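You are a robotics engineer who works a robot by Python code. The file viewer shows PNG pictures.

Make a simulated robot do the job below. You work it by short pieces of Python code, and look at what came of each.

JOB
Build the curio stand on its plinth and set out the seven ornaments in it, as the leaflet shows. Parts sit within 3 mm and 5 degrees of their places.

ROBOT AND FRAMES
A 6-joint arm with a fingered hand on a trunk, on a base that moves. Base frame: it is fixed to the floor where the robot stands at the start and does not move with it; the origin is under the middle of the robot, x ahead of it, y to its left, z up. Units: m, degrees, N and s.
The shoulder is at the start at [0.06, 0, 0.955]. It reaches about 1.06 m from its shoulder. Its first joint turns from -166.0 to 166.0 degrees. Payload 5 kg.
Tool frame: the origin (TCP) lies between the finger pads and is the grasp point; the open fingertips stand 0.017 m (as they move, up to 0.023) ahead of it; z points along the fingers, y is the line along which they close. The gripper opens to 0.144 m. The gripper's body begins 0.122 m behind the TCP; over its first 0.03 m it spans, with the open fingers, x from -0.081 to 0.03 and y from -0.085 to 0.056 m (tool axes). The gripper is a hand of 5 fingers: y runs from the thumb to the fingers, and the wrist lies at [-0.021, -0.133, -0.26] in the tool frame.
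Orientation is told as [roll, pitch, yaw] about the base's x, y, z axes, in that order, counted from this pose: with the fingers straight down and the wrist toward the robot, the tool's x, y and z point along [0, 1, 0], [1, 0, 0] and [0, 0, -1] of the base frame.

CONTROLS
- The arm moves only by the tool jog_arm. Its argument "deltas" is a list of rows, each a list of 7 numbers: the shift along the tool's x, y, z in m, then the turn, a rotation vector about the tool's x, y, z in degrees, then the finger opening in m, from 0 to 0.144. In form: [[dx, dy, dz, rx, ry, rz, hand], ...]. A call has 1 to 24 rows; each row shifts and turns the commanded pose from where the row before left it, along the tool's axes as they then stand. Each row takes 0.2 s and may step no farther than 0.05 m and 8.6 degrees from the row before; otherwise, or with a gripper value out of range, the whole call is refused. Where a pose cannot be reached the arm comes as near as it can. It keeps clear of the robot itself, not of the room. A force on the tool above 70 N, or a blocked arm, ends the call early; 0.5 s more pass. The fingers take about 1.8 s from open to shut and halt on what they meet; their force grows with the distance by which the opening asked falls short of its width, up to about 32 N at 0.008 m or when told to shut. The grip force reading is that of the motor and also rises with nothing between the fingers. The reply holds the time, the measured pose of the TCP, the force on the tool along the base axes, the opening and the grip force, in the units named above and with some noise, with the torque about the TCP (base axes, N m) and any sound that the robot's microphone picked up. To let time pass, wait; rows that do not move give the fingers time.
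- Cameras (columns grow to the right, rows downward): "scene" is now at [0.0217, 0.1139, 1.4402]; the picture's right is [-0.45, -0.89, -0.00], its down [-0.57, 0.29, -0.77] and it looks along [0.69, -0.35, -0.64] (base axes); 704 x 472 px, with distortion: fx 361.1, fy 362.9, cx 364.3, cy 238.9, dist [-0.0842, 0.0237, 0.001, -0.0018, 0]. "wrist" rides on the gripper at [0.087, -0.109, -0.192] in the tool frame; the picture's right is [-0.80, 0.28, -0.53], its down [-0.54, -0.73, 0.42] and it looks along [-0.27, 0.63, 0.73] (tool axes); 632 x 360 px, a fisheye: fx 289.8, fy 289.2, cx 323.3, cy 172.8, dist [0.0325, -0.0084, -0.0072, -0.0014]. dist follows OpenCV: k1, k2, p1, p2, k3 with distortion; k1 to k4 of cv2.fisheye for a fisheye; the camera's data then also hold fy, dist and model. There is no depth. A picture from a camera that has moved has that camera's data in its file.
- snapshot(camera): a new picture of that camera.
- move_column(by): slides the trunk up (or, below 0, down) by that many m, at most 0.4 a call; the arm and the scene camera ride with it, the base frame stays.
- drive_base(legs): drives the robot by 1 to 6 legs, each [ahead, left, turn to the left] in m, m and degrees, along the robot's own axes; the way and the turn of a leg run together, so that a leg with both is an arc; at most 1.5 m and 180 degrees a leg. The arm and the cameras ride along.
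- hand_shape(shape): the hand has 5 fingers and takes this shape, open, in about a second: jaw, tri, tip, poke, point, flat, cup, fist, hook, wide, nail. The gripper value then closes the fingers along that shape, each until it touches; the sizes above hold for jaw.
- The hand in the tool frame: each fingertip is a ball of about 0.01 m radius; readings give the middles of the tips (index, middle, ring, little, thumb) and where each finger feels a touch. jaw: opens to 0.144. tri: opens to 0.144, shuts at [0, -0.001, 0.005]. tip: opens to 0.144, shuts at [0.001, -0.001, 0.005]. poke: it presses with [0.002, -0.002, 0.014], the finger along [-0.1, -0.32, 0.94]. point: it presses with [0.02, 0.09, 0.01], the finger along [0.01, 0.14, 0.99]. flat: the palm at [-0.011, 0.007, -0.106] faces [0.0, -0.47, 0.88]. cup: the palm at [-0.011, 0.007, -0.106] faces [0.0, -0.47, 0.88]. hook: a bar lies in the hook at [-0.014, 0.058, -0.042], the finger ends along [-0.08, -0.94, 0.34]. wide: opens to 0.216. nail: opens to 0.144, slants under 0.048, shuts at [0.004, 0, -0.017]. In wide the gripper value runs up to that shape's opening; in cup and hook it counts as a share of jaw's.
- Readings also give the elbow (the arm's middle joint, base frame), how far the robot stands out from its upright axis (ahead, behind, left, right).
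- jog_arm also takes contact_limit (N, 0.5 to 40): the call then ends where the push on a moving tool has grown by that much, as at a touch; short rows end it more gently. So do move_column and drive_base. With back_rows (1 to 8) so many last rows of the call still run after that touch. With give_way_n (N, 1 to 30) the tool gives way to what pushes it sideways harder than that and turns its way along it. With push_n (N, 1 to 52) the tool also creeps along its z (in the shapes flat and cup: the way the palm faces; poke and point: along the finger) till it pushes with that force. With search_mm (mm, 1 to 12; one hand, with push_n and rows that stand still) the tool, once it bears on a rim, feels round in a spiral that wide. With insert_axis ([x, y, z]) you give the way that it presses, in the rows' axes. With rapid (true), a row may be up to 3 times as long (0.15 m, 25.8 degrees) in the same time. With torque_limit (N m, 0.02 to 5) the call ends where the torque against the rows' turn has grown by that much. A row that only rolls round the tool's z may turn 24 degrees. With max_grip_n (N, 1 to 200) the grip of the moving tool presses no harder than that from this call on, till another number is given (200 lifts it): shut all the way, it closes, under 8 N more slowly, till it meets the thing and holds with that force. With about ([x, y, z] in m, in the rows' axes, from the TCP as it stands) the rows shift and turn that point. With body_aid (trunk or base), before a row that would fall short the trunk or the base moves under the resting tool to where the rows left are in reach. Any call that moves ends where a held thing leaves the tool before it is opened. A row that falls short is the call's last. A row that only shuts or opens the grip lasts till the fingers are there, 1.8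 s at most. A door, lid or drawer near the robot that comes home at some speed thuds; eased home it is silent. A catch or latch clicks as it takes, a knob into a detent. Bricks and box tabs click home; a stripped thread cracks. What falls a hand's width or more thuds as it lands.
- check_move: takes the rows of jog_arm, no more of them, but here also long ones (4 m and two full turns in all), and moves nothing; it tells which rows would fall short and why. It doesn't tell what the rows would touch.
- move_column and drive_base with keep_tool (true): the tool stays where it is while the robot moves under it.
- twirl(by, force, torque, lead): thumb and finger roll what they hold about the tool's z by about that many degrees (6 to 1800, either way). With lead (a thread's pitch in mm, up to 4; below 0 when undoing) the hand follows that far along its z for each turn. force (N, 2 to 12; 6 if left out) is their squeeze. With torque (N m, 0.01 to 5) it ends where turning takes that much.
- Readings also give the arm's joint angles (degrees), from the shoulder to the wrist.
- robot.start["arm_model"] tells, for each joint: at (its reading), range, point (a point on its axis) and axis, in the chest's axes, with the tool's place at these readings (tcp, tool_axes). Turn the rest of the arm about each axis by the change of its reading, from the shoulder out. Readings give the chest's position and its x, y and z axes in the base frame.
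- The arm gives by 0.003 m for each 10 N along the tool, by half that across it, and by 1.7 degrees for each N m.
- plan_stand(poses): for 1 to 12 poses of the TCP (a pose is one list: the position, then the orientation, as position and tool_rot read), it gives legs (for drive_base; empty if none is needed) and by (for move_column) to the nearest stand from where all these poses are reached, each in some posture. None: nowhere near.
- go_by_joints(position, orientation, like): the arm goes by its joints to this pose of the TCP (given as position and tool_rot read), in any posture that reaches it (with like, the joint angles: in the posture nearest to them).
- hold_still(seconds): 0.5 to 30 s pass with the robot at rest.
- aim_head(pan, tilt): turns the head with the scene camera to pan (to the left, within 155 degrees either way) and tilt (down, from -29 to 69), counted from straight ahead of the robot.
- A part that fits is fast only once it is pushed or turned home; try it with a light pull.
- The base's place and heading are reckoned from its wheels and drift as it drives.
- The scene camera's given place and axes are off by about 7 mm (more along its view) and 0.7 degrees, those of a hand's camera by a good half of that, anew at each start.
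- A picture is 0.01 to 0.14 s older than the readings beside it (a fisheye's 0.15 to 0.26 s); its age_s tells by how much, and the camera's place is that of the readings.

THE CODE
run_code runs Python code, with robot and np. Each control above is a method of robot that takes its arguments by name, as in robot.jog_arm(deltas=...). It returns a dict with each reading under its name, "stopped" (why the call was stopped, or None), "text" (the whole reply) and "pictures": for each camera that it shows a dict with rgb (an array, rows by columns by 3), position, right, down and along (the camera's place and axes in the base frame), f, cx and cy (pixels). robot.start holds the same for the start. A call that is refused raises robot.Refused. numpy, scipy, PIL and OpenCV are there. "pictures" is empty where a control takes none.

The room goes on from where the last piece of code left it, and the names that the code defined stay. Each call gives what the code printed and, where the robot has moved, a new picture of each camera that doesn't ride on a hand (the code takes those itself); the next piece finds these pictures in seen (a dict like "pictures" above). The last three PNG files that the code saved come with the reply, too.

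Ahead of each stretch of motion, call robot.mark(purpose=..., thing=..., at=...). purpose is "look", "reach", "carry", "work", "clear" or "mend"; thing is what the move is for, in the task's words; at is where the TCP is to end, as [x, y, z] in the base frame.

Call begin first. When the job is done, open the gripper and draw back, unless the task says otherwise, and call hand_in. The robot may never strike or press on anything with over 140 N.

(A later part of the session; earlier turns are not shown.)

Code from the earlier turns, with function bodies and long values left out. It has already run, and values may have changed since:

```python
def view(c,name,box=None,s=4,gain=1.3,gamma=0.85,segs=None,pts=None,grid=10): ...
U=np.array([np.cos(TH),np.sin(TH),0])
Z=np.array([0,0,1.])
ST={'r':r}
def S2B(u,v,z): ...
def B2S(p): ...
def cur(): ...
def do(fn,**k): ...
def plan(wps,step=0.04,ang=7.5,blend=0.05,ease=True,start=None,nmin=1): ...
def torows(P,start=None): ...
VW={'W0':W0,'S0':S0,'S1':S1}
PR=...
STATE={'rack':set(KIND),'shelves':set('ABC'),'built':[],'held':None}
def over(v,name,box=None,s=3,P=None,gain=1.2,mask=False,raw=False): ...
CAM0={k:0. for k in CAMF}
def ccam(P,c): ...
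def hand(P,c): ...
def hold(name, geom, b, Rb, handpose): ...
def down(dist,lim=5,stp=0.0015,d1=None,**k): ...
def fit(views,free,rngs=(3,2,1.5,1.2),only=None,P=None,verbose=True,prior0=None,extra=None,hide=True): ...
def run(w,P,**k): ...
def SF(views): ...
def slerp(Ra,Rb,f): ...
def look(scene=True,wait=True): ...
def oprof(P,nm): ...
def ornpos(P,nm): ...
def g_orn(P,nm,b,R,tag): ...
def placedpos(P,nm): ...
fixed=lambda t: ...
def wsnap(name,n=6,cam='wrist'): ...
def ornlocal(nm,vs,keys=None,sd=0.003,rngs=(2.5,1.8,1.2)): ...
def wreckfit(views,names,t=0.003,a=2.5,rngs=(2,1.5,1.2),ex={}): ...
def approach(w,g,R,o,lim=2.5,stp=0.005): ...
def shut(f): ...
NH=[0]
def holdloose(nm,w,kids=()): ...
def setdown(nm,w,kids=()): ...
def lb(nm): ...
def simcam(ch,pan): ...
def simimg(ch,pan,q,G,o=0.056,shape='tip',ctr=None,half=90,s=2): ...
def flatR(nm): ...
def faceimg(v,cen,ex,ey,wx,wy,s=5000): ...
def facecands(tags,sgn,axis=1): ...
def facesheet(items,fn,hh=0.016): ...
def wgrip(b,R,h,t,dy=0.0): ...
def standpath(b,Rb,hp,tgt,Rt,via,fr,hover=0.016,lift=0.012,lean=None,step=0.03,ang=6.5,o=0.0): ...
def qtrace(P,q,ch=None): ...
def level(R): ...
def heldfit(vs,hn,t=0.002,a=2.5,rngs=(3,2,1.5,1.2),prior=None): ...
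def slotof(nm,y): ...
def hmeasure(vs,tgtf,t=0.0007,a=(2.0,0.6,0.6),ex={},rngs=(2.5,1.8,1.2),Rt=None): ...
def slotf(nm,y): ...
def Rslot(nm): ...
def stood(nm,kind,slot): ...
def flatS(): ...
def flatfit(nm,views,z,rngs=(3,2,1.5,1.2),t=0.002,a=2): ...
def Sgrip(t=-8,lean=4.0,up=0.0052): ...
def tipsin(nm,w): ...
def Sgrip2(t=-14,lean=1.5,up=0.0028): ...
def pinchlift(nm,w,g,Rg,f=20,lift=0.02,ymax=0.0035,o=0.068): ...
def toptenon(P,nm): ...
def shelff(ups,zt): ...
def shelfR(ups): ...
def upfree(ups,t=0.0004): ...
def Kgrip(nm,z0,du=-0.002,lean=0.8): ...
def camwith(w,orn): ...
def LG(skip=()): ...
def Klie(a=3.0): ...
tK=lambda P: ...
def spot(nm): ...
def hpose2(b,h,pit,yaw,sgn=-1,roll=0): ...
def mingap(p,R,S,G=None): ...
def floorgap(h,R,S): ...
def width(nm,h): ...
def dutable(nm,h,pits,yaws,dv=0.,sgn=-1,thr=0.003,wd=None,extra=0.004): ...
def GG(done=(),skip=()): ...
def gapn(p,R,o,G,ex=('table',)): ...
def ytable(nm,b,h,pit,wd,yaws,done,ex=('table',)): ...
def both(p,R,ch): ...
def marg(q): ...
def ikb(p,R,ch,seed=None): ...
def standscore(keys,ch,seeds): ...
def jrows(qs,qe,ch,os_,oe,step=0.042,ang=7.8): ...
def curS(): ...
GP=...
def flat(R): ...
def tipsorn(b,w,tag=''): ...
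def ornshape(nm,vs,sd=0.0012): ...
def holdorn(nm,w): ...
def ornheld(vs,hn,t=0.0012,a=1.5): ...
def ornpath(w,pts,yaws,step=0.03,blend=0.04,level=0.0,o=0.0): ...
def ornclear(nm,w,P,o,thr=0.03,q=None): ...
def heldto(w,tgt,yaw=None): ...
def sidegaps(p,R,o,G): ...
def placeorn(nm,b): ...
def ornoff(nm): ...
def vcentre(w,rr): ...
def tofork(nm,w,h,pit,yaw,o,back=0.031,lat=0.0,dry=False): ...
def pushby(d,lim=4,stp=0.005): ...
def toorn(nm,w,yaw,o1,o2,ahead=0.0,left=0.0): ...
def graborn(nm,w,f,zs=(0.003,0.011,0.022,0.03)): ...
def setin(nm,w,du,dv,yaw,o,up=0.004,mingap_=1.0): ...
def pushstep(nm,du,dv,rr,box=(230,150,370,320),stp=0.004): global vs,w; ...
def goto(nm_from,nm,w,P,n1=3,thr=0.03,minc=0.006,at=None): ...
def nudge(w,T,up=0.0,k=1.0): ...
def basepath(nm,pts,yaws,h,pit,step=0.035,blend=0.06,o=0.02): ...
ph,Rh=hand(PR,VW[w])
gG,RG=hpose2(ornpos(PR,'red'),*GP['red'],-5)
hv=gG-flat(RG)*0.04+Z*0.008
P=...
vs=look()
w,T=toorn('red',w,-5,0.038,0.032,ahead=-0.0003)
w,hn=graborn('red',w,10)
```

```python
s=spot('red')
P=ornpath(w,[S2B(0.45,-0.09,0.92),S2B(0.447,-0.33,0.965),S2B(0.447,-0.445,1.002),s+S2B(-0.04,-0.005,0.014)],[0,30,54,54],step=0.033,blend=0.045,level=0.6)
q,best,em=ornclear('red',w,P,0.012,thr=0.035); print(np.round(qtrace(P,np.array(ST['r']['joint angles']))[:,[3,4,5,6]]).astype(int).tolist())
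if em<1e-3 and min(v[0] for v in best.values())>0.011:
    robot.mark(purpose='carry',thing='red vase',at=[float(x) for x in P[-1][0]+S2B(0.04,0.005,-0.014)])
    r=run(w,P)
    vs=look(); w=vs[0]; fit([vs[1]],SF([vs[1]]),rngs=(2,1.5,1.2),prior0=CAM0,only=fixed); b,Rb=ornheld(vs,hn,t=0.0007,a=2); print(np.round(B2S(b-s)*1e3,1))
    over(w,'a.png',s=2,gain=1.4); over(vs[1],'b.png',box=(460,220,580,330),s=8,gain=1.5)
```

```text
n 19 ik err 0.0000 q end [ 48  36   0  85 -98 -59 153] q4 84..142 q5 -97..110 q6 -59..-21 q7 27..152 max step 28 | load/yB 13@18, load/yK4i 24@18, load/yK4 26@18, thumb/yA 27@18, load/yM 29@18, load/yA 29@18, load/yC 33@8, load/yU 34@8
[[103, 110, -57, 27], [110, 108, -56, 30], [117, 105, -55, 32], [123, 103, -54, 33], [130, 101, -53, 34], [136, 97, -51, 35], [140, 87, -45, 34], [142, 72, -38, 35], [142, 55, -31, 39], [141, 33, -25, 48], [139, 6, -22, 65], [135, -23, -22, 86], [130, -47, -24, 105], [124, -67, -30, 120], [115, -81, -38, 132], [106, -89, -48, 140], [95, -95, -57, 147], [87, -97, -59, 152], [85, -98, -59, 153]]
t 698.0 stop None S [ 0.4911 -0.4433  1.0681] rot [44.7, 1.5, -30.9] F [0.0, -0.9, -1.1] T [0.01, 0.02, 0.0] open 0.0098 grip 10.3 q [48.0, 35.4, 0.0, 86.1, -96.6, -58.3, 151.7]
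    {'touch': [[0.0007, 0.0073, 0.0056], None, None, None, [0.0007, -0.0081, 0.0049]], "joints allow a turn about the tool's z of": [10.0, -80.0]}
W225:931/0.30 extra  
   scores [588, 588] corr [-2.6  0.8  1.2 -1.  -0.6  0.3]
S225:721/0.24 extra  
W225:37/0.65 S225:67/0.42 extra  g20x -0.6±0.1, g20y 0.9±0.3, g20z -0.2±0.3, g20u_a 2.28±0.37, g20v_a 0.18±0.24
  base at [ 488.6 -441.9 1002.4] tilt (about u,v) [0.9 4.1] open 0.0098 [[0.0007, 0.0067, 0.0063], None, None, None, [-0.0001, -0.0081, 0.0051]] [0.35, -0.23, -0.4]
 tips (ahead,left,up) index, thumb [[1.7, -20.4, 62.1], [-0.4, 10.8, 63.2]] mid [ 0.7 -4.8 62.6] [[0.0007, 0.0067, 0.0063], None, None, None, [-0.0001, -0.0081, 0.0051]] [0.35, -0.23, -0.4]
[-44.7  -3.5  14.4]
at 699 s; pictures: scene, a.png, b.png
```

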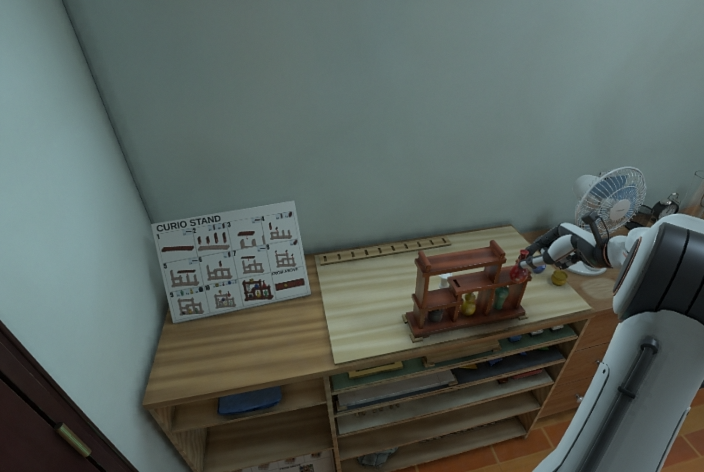

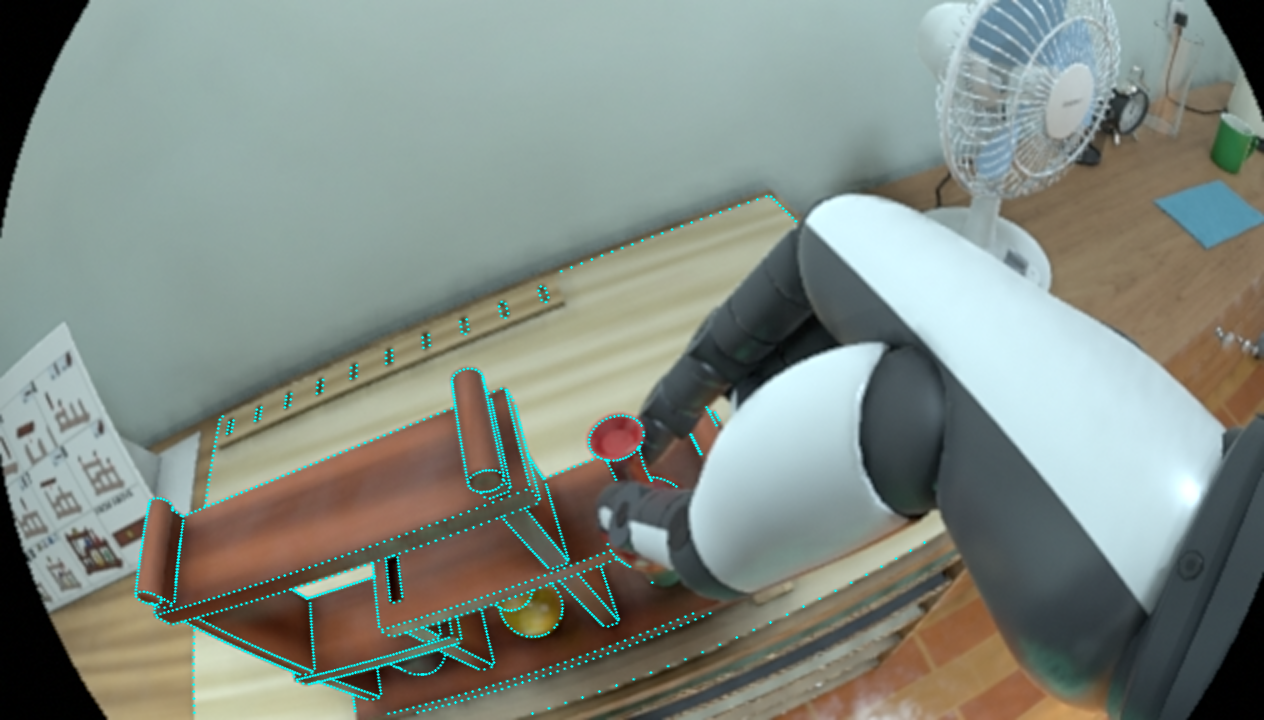

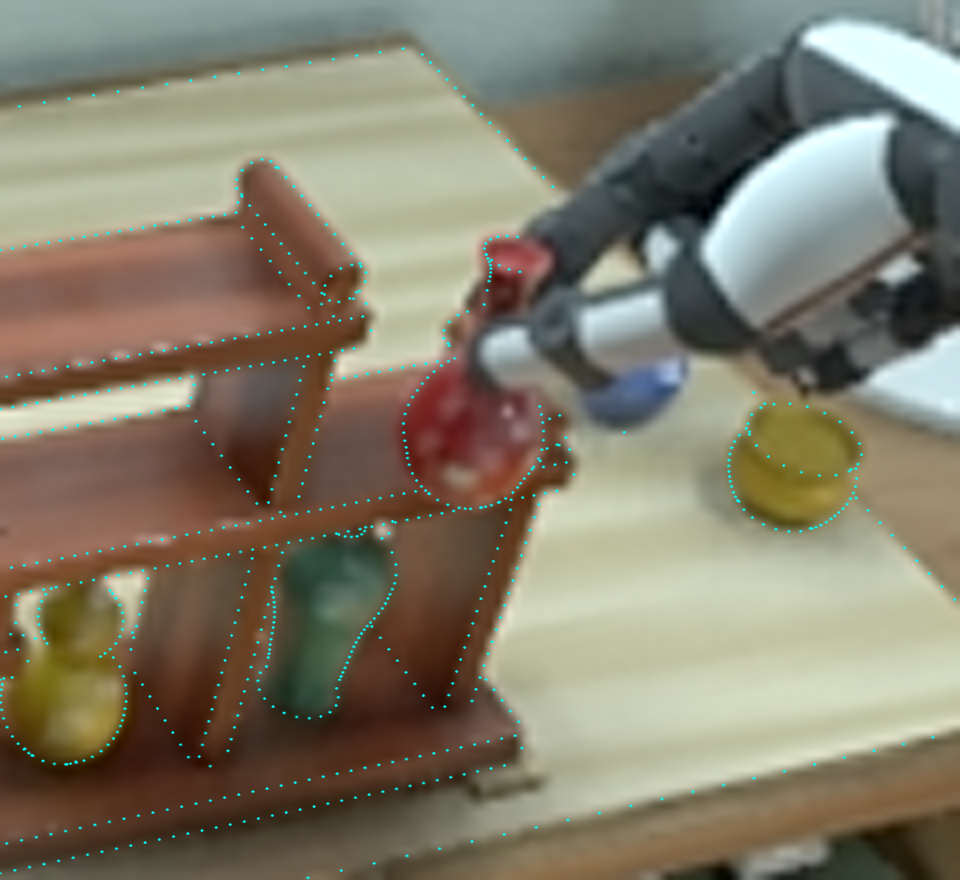

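```python
c=wsnap('S225b',n=24,cam='scene'); c['hv']=w
for k in SF(['S225b']): PR[k]=PR[k.replace('S225b','S225')] if k.replace('S225b','S225') in PR else 0.
fit(['S225b'],SF(['S225b']),rngs=(2,1.5,1.2),prior0=CAM0,only=fixed)
over('S225b','b.png',box=(500,240,545,292),s=14,raw=True,gain=1.8)
over(w,'a.png',box=(280,195,360,305),s=8,raw=True,gain=1.8,mask=True)
print(ST['r']['fingertips'])
```

```text
S225b:716/0.24 extra  
[[0.0012, 0.0134, 0.0063], [-0.0112, -0.0031, -0.084], [-0.0359, -0.0066, -0.0928], [-0.0517, -0.0081, -0.1004], [-0.0007, -0.0177, 0.0041]]
at 699 s; pictures: b.png, a.png
```

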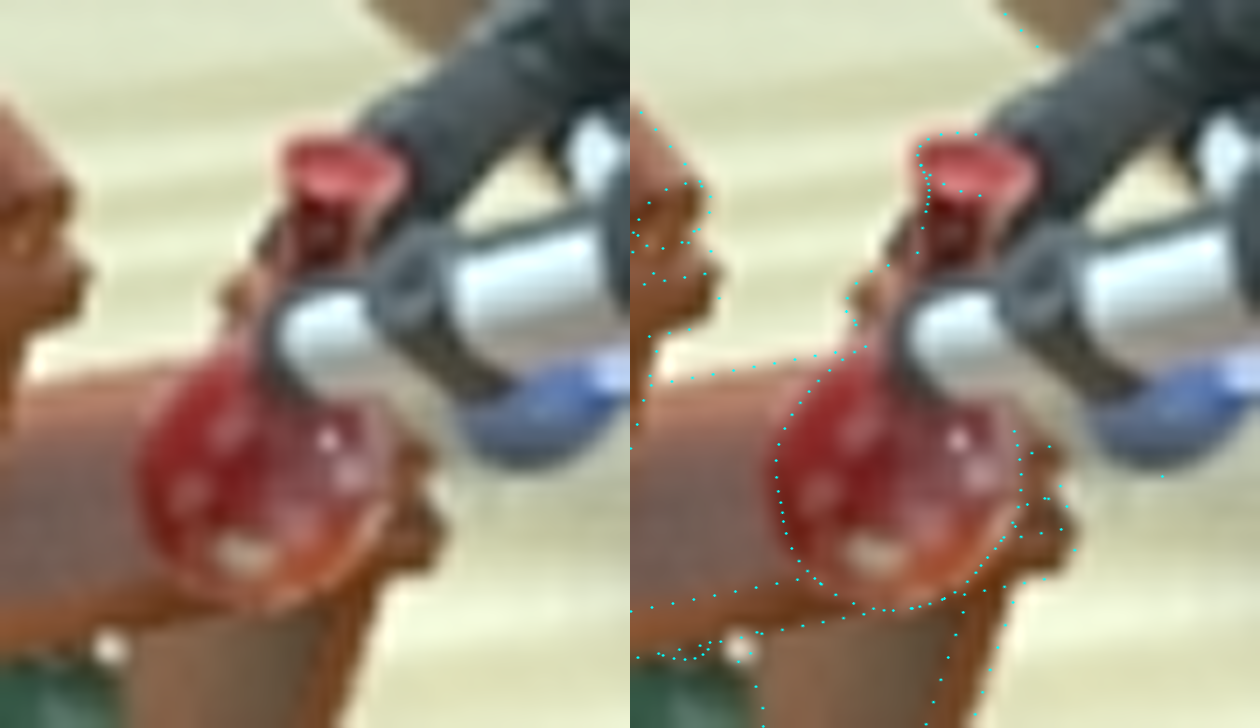

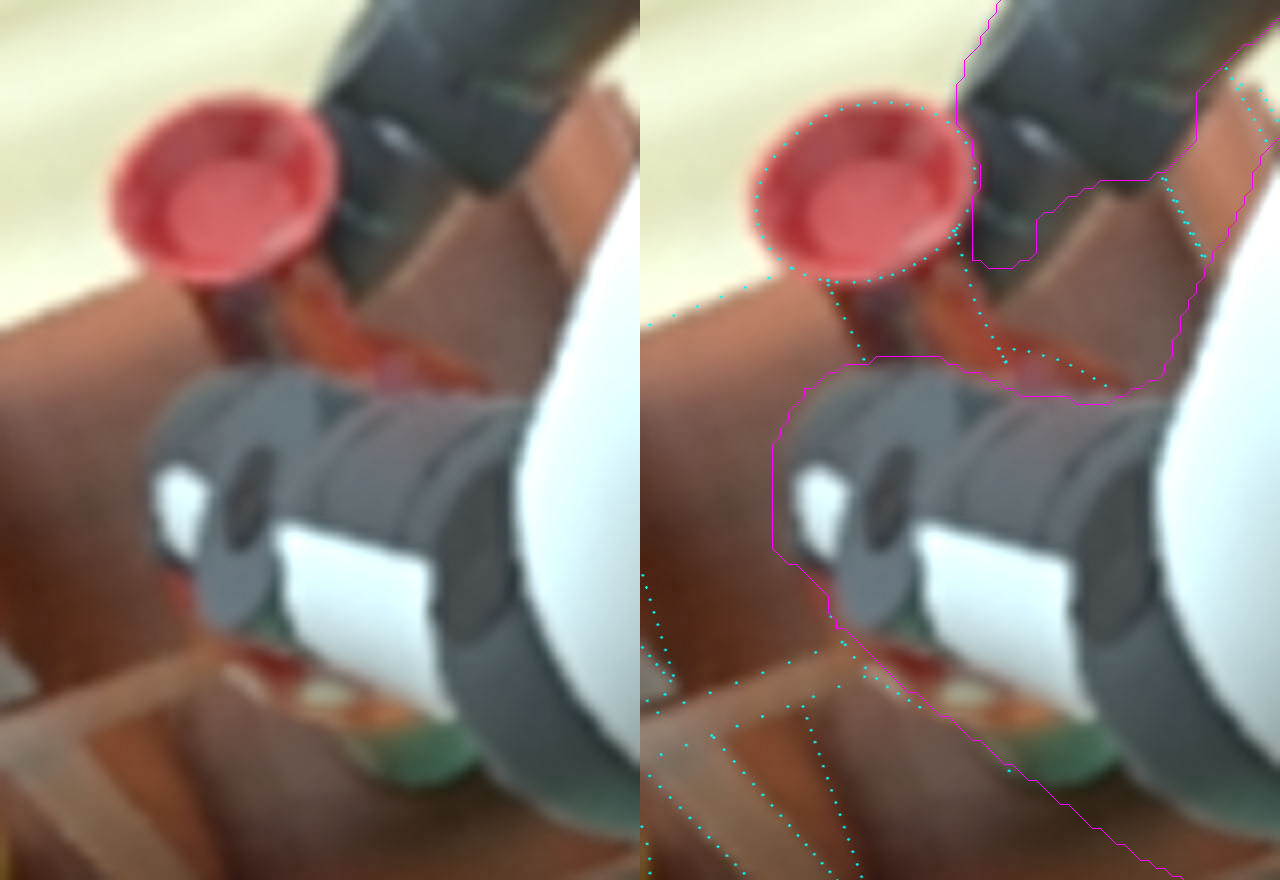

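```python
for i in (1,2,3,4,5,10): PR['redr%d'%i]+=0.0009
vv=[w,'S225b']
for it in range(2): b,Rb=ornheld(vv,hn,t=0.0007,a=2)
print(np.round(B2S(b-s)*1e3,1))
over('S225b','b.png',box=(500,240,545,292),s=14,raw=True,gain=1.8)
c=VW[w]; cc=ccam(PR,c); pr=oprof(PR,'red')
segs=[]
for z,r_ in pr[[0,3,6,8,10,-1]]:
    A=np.linspace(0,2*np.pi,25); X=b+(np.c_[r_*np.cos(A),r_*np.sin(A),np.full(25,z)])@Rb.T
    segs+=[(X[i],X[i+1]) for i in range(24)]
view(cc,'a.png',box=(280,195,360,305),s=8,gain=1.8,segs=segs)
```

```text
W225:42/0.65 S225b:66/0.38 extra  g20x -0.4±0.1, g20y 0.3±0.2, g20z -0.7±0.3, g20u_a 2.77±0.24, g20v_a 0.14±0.23
  base at [ 488.8 -441.7 1001.9] tilt (about u,v) [1.3 4.4] open 0.0098 [[0.0007, 0.0067, 0.0063], None, None, None, [-0.0001, -0.0081, 0.0051]] [0.35, -0.23, -0.4]
 tips (ahead,left,up) index, thumb [[1.4, -20.3, 62.6], [-0.6, 10.9, 63.7]] mid [ 0.4 -4.7 63.1] [[0.0007, 0.0067, 0.0063], None, None, None, [-0.0001, -0.0081, 0.0051]] [0.35, -0.23, -0.4]
W225:42/0.56 S225b:66/0.34 extra  g20x -0.3±0.1, g20y 0.1±0.2, g20z -1.1±0.2, g20u_a 2.81±0.23, g20v_a 0.26±0.23
  base at [ 488.9 -441.9 1001.5] tilt (about u,v) [1.2 4.6] open 0.0098 [[0.0007, 0.0067, 0.0063], None, None, None, [-0.0001, -0.0081, 0.0051]] [0.35, -0.23, -0.4]
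 tips (ahead,left,up) index, thumb [[1.5, -20.1, 63.0], [-0.5, 11.0, 64.1]] mid [ 0.5 -4.5 63.6] [[0.0007, 0.0067, 0.0063], None, None, None, [-0.0001, -0.0081, 0.0051]] [0.35, -0.23, -0.4]
[-44.4  -3.5  13.5]
at 699 s; pictures: b.png, a.png
```

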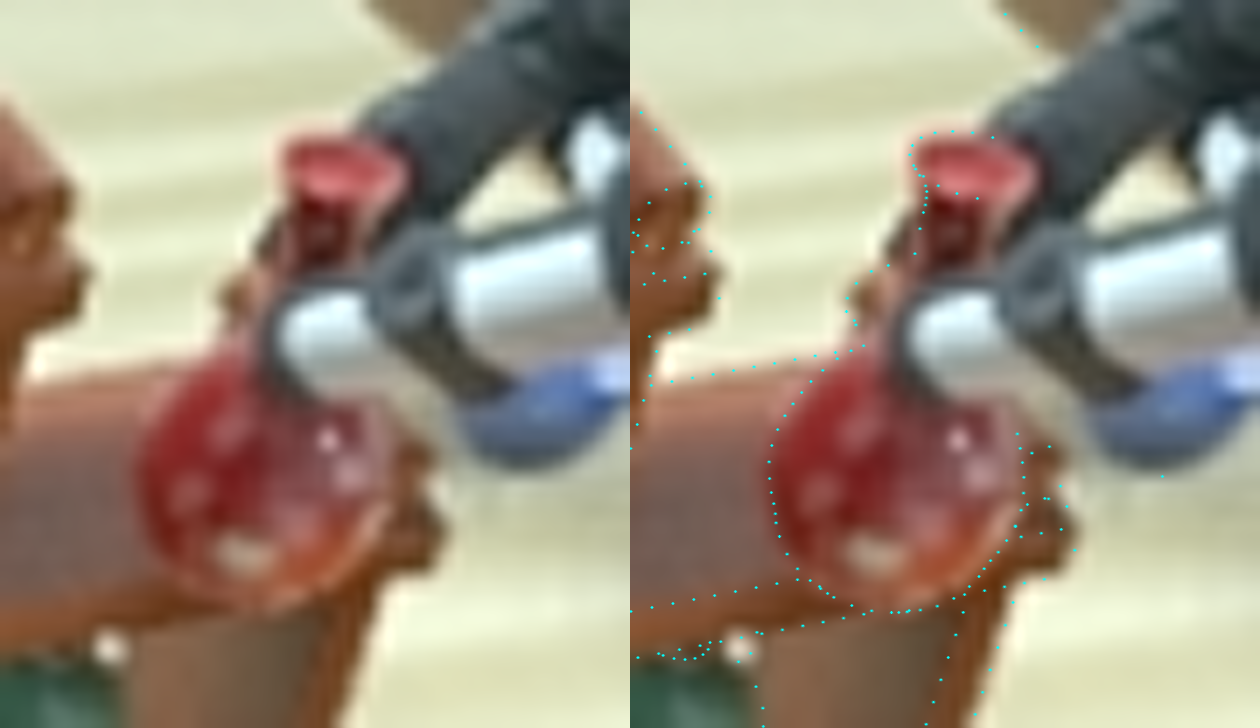

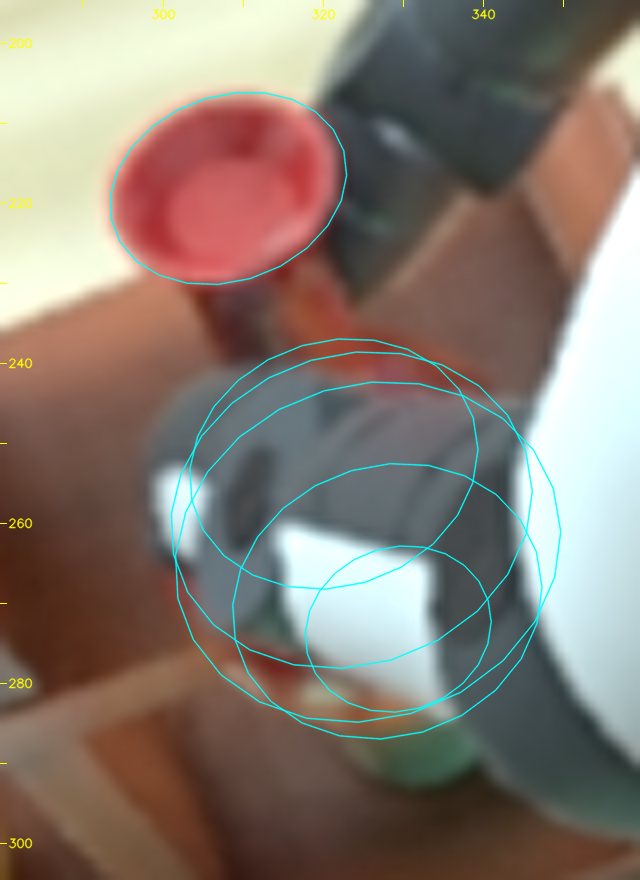

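```python
P=ornpath(w,[s+S2B(-0.012,-0.002,0.010),s+Z*0.006],[54,54],step=0.012,blend=0.01,level=0.85)
q,best,em=ornclear('red',w,P,0.012,thr=0.025)
if em<1e-3 and min(v[0] for k,v in best.items() if k!=('load','yB'))>0.007:
    r=run(w,P)
    vs=look(); w=vs[0]; fit([vs[1]],SF([vs[1]]),rngs=(2,1.5,1.2),prior0=CAM0,only=fixed); b,Rb=ornheld(vs,hn,t=0.0007,a=2); print(np.round(B2S(b-s)*1e3,1))
    over(w,'a.png',box=(270,185,370,305),s=6,raw=True,gain=1.8); over(vs[1],'b.png',box=(495,232,545,292),s=12,raw=True,gain=1.7)
```

```text
n 5 ik err 0.0000 q end [ 45  39   0  84 -91 -54 146] q4 84..85 q5 -96..-90 q6 -57..-53 q7 145..151 max step 2 | load/yB 5@4, thumb/yA 14@4, load/yM 22@4, thumb/yM 23@4, load/yK4i 23@1, thumb/yMt 24@4, load/yK4 25@2
t 699.9 stop None S [ 0.5302 -0.4415  1.0613] rot [45.8, -2.3, -32.3] F [-0.2, -0.8, -0.5] T [0.02, 0.0, -0.01] open 0.0098 grip 9.9 q [45.3, 37.8, 0.0, 85.2, -90.6, -53.8, 145.3]
    {'touch': [[0.0013, 0.0077, 0.0062], None, None, None, [0.0003, -0.0081, 0.0046]], "joints allow a turn about the tool's z of": [10.0, -80.0]}
W226:758/0.35 extra  
   scores [467, 466] corr [-2.2  1.6  1.3 -0.6 -0.4 -0.8]
S226:742/0.24 extra  
W226:37/0.62 S226:40/0.35 extra  g20x -0.3±0.2, g20y -0.0±0.2, g20z -1.1±0.3, g20u_a 0.28±0.24, g20v_a -0.08±0.32
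  base at [ 535.3 -440.4  993.9] tilt (about u,v) [-1.2 -1.4] open 0.0098 [[0.001, 0.0068, 0.0054], None, None, None, [-0.0002, -0.0082, 0.0043]] [-0.29, -0.03, -0.57]
 tips (ahead,left,up) index, thumb [[0.8, -13.0, 64.2], [-3.2, 18.0, 63.3]] mid [-1.2  2.5 63.7] [[0.001, 0.0068, 0.0054], None, None, None, [-0.0002, -0.0082, 0.0043]] [-0.29, -0.03, -0.57]
[ 2. -2.  6.]
at 700 s; pictures: scene, a.png, b.png
```

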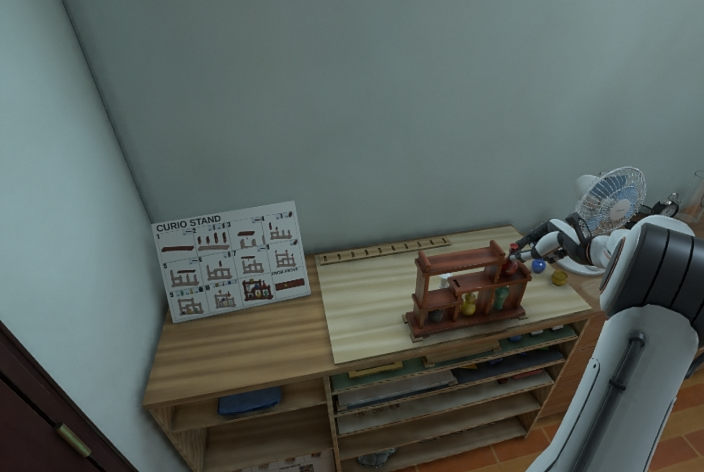

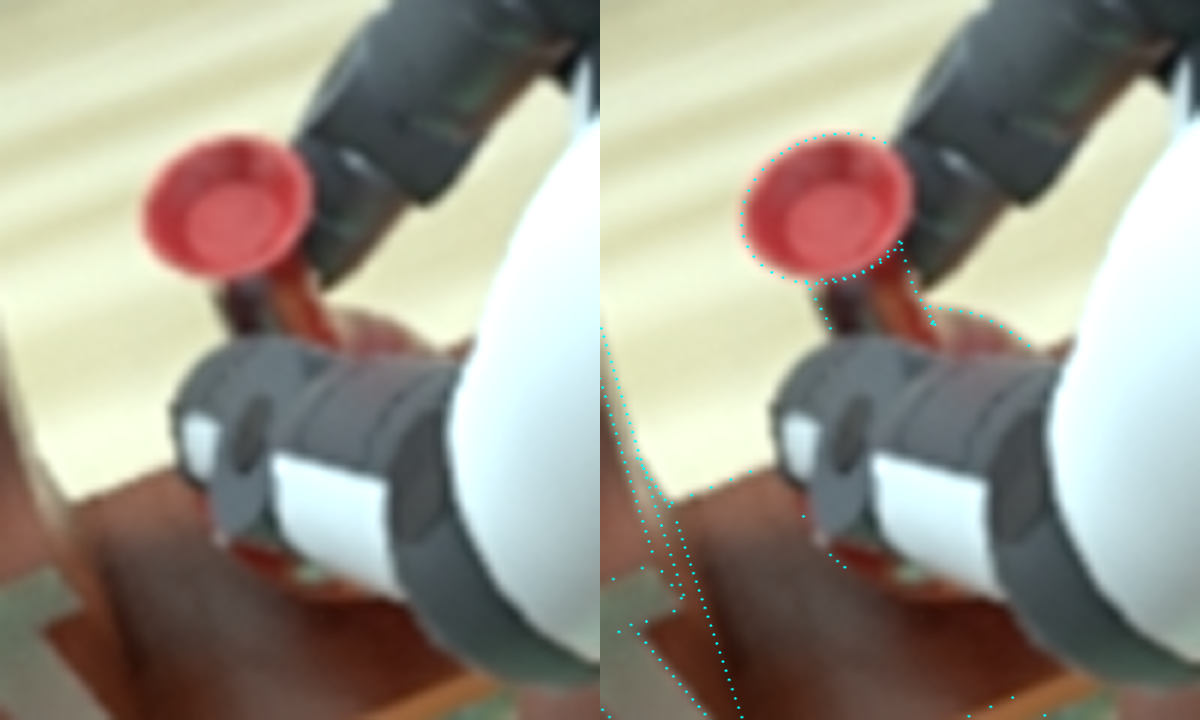

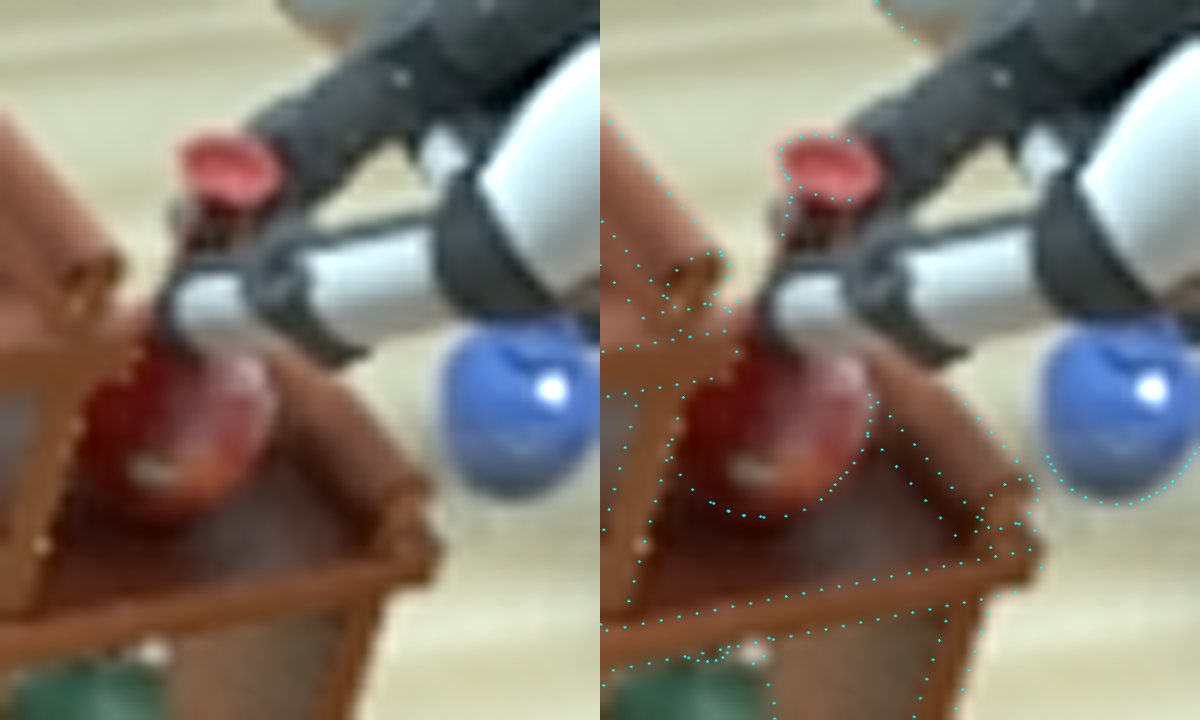

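```python
r=down(0.009,lim=1.8,stp=0.0015,d1=(-0.0006,0.002,0))
vs=look(); w=vs[0]; fit([vs[1]],SF([vs[1]]),rngs=(2,1.5,1.2),prior0=CAM0,only=fixed); b,Rb=ornheld(vs,hn,t=0.0007,a=2); print(np.round(B2S(b-s)*1e3,1))
ph,Rh=hand(PR,VW[w]); print('pinch',np.round(B2S((ph+np.array(ST['r']['fingertips'])[[0,4]]@Rh.T).mean(0)-s)*1e3,1))
over(w,'a.png',box=(270,185,370,305),s=6,raw=True,gain=1.8); over(vs[1],'b.png',box=(495,232,545,292),s=12,raw=True,gain=1.7)
```

```text
t 702.3 stop stopped in row 7: the force on the tool changed by as much as was asked; the commanded pose now lies on the row's line, as far along as the tool got S [ 0.5309 -0.4385  1.0551] rot [45.9, -2.2, -32.3] F [-0.2, -0.7, 0.4] T [0.01, -0.02, -0.01] open 0.0097 grip 9.8 q [45.2, 38.1, 0.0, 85.6, -90.0, -53.6, 144.3]
    {'touch': [[0.0007, 0.0073, 0.0058], None, None, None, [0.0003, -0.0082, 0.0049]], "joints allow a turn about the tool's z of": [20.0, -80.0], 'stopped in row 7': "the force on the tool changed by as much as was asked; the commanded pose now lies on the row's line, as far along as the tool got"}
    moved [ 0.8  2.7 -6.2]
W227:754/0.31 extra  
   scores [481, 481] corr [-2.6  2.5 -0.7 -0.5 -1.3  2. ]
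S227:733/0.25 extra  
W227:39/0.57 S227:37/0.30 extra  g20x -0.0±0.2, g20y -0.3±0.2, g20z -1.2±0.3, g20u_a 1.02±0.21, g20v_a 0.06±0.29
  base at [ 534.6 -439.2  988.6] tilt (about u,v) [-0.9 -0.7] open 0.0097 [[0.0013, 0.0063, 0.006], None, None, None, [-0.0003, -0.0082, 0.0048]] [0.41, -0.08, 0.19]
 tips (ahead,left,up) index, thumb [[0.7, -13.5, 64.3], [-3.3, 17.5, 63.4]] mid [-1.3  2.  63.9] [[0.0013, 0.0063, 0.006], None, None, None, [-0.0003, -0.0082, 0.0048]] [0.41, -0.08, 0.19]
[ 1.3 -0.8  0.6]
pinch [-1.1 -0.5 64.5]
at 703 s; pictures: scene, a.png, b.png
```

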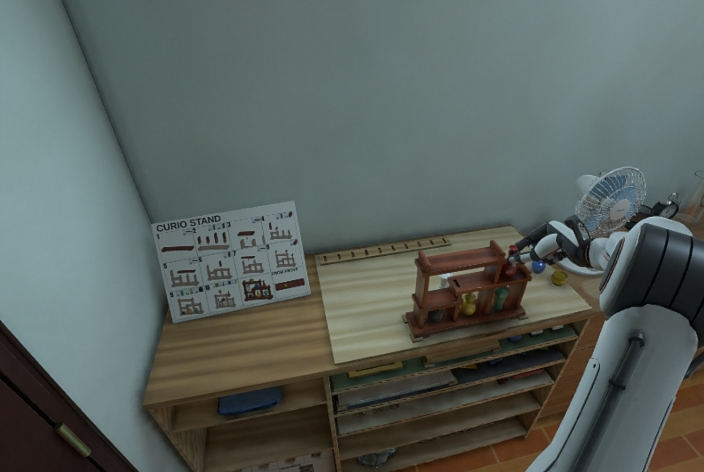

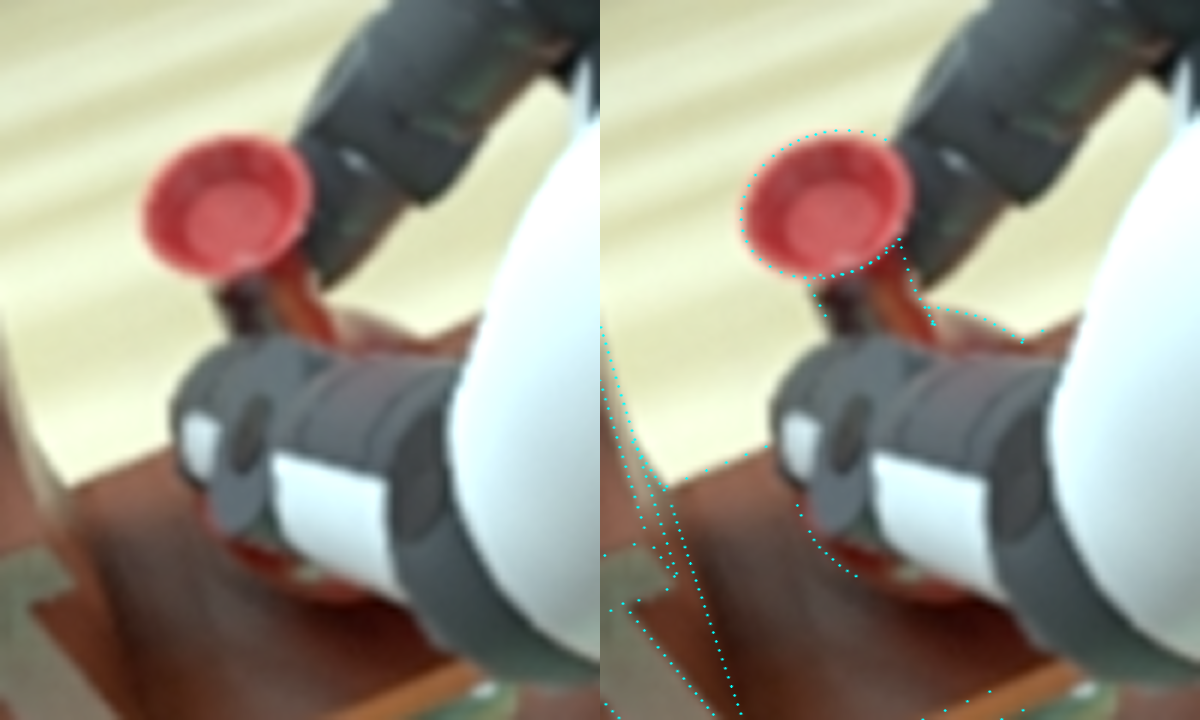

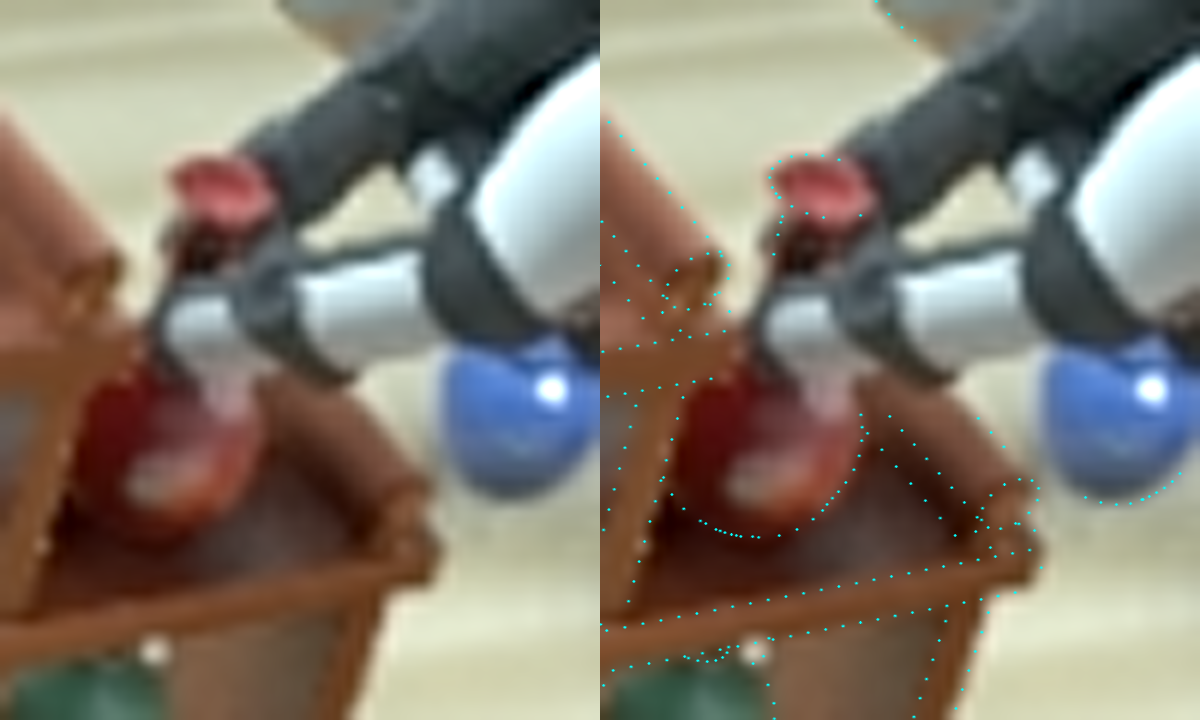

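```python
p,R=cur(); robot.mark(purpose='clear',thing='red vase',at=[float(x) for x in p-flat(R)*0.06]); r=do(robot.jog_arm,deltas=torows([(p,R,0.018),(p,R,0.025)])); ST['o']=0.025
placeorn('red',b)
vs=look(); w=vs[0]; fit([vs[1]],SF([vs[1]]),rngs=(2,1.5,1.2),prior0=CAM0,only=fixed); ornlocal('red',vs); print(np.round(ornoff('red')*1e3,1),ST['r']['opening']); T=tipsorn(placedpos(PR,'red'),w)
over(w,'a.png',box=(270,185,370,305),s=6,raw=True,gain=1.8); over(vs[1],'b.png',box=(495,232,545,292),s=12,raw=True,gain=1.7)
```

```text
t 704.9 stop None S [ 0.5308 -0.4378  1.0543] rot [45.9, -2.2, -32.3] F [-0.4, -0.7, 0.6] T [0.02, 0.01, -0.01] open 0.0231 grip 0.0 q [45.3, 38.0, 0.0, 85.8, -89.8, -53.5, 144.1]
    {'mean force': [0.17, -0.08, 0.33], "joints allow a turn about the tool's z of": [20.0, -80.0]}
W228:746/0.30 extra  
   scores [472, 472] corr [-2.   2.4 -0.6 -0.5 -0.7  1.6]
S228:730/0.23 extra  
W228:48/0.59 S228:44/0.34 extra  redx 1.9±0.1, redy -2.1±0.1
[ 1.5 -1.1  0.1] 0.0231
 tips (ahead,left,up) index, thumb [[-0.0, -23.2, 64.1], [-3.0, 24.8, 63.9]] mid [-1.5  0.8 64. ] None [-0.23, -0.06, 0.02]
at 705 s; pictures: scene, a.png, b.png
```

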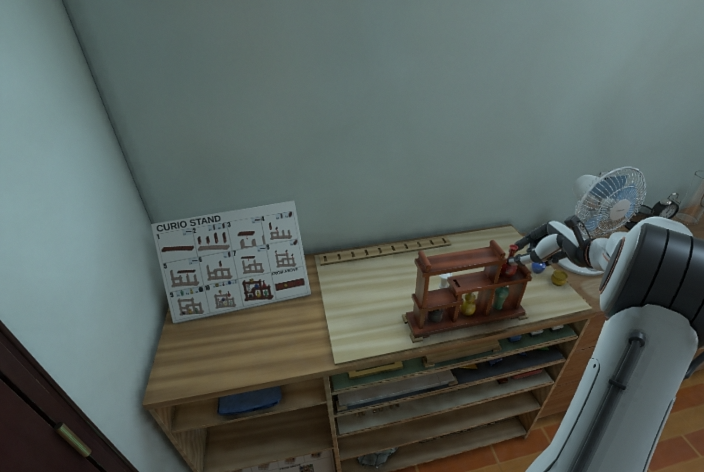

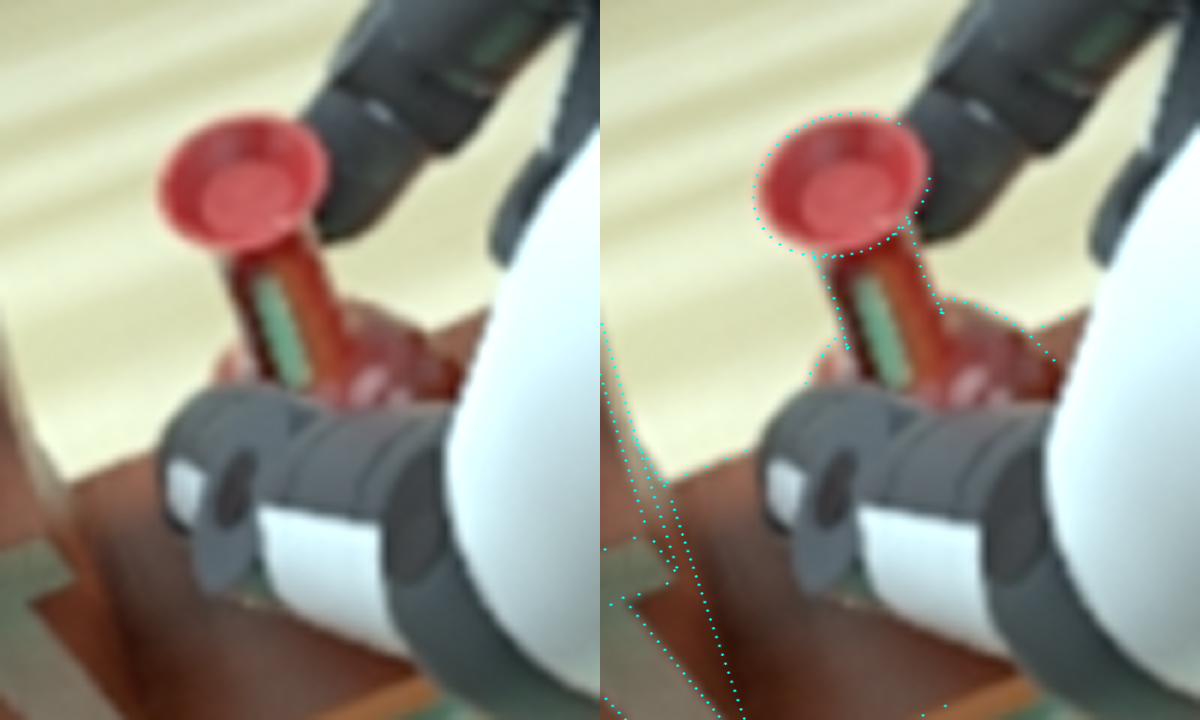

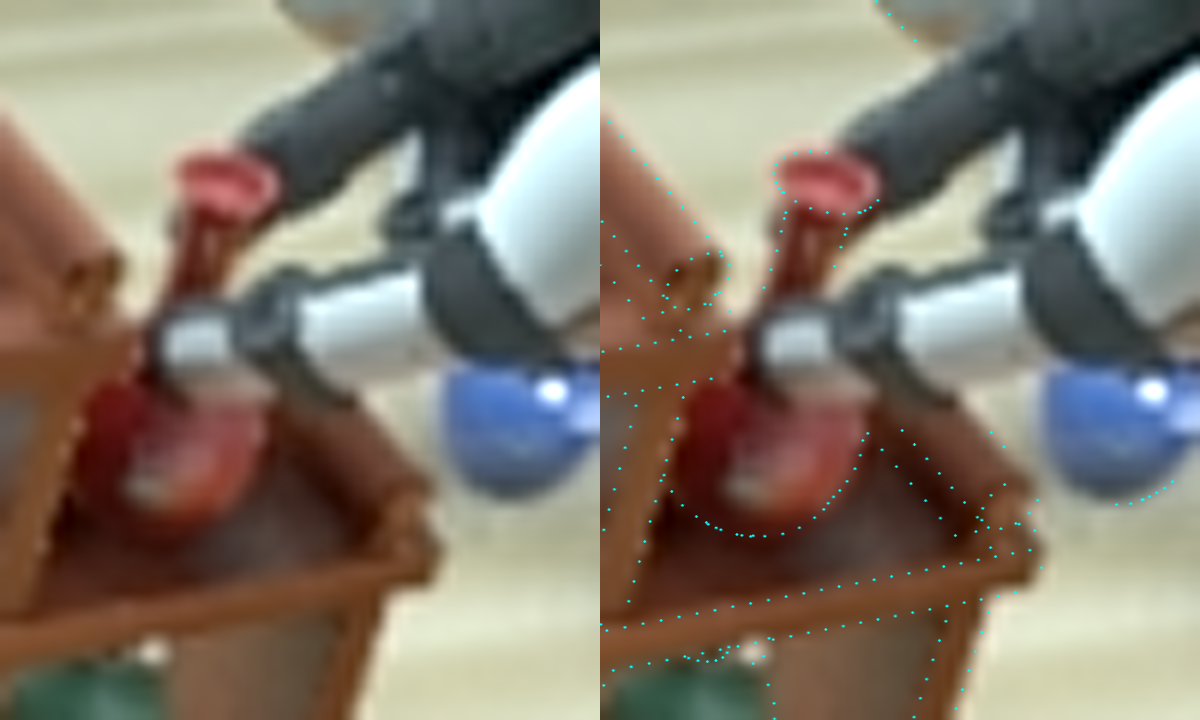

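```python
robot.mark(purpose='carry',thing='red vase',at=[float(x) for x in cur()[0]+S2B(-0.0015,0.0015,0)])
def reholdorn(nm,w):
    NH[0]+=1; hn='g%d'%NH[0]; geom=lambda P,b,R:g_orn(P,nm,b,R,'held')
    hold(hn,geom,placedpos(PR,nm),np.eye(3),hand(PR,VW[w])); STATE['placed']=set(STATE['placed'])-{nm}; ST['geom']=geom; return hn
r=shut(10); hn=reholdorn('red',w)
p,R=cur(); r=do(robot.jog_arm,deltas=torows([(p+Z*0.002,R,0.),(p+S2B(-0.0008,0.0008,0.0035),R,0.)]))
vs=look(); w=vs[0]; fit([vs[1]],SF([vs[1]]),rngs=(2,1.5,1.2),prior0=CAM0,only=fixed); b,Rb=ornheld(vs,hn,t=0.0007,a=2); print(np.round(B2S(b-s)*1e3,1))
over(w,'a.png',box=(270,185,370,305),s=6,raw=True,gain=1.8)
```

```text
t 707.1 stop None S [ 0.5308 -0.4377  1.0542] rot [45.8, -2.2, -32.3] F [-0.1, 0.3, 0.0] T [-0.02, -0.02, -0.01] open 0.0113 grip 10.1 q [45.2, 38.0, 0.0, 85.8, -89.8, -53.5, 144.1]
    {'mean force': [0.21, -0.08, 0.19], 'touch': [[0.0015, 0.0051, 0.0063], None, None, None, [-0.0001, -0.0095, 0.0052]], "joints allow a turn about the tool's z of": [20.0, -80.0]}
   tips [[0.0004, 0.0132, 0.0054], [-0.0118, -0.0034, -0.0783], [-0.0348, -0.0091, -0.0885], [-0.0518, -0.0095, -0.0967], [0.0005, -0.0174, 0.0043]] [('touch', [[0.0015, 0.0051, 0.0063], None, None, None, [-0.0001, -0.0095, 0.0052]])]
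t 707.9 stop None S [ 0.5278 -0.4377  1.0587] rot [45.8, -2.2, -32.3] F [-0.2, 0.7, -1.1] T [-0.02, -0.01, 0.01] open 0.0113 grip 9.9 q [45.2, 37.6, 0.0, 86.0, -90.1, -53.6, 144.5]
    {'touch': [[0.001, 0.0057, 0.0062], None, None, None, [0.0002, -0.0093, 0.0052]], "joints allow a turn about the tool's z of": [10.0, -80.0]}
W229:757/0.31 extra  
   scores [484, 484] corr [-2.   2.3  0.8  0.4 -1.5  0.5]
S229:733/0.24 extra  
W229:27/0.39 S229:41/0.21 extra  g21x -2.1±0.2, g21y 1.5±0.1, g21z -0.4±0.3, g21u_a -1.76±0.26, g21v_a -2.07±0.27
  base at [ 534.8 -439.2  991.2] tilt (about u,v) [-1.9 -1.9] open 0.0113 [[0.001, 0.0067, 0.0063], None, None, None, [-0.0003, -0.0087, 0.0046]] [0.13, 0.03, -0.89]
 tips (ahead,left,up) index, thumb [[0.7, -11.3, 65.4], [-2.0, 18.9, 64.5]] mid [-0.7  3.8 64.9] [[0.001, 0.0067, 0.0063], None, None, None, [-0.0003, -0.0087, 0.0046]] [0.13, 0.03, -0.89]
[ 1.5 -0.9  3.3]
at 708 s; pictures: scene, a.png
```

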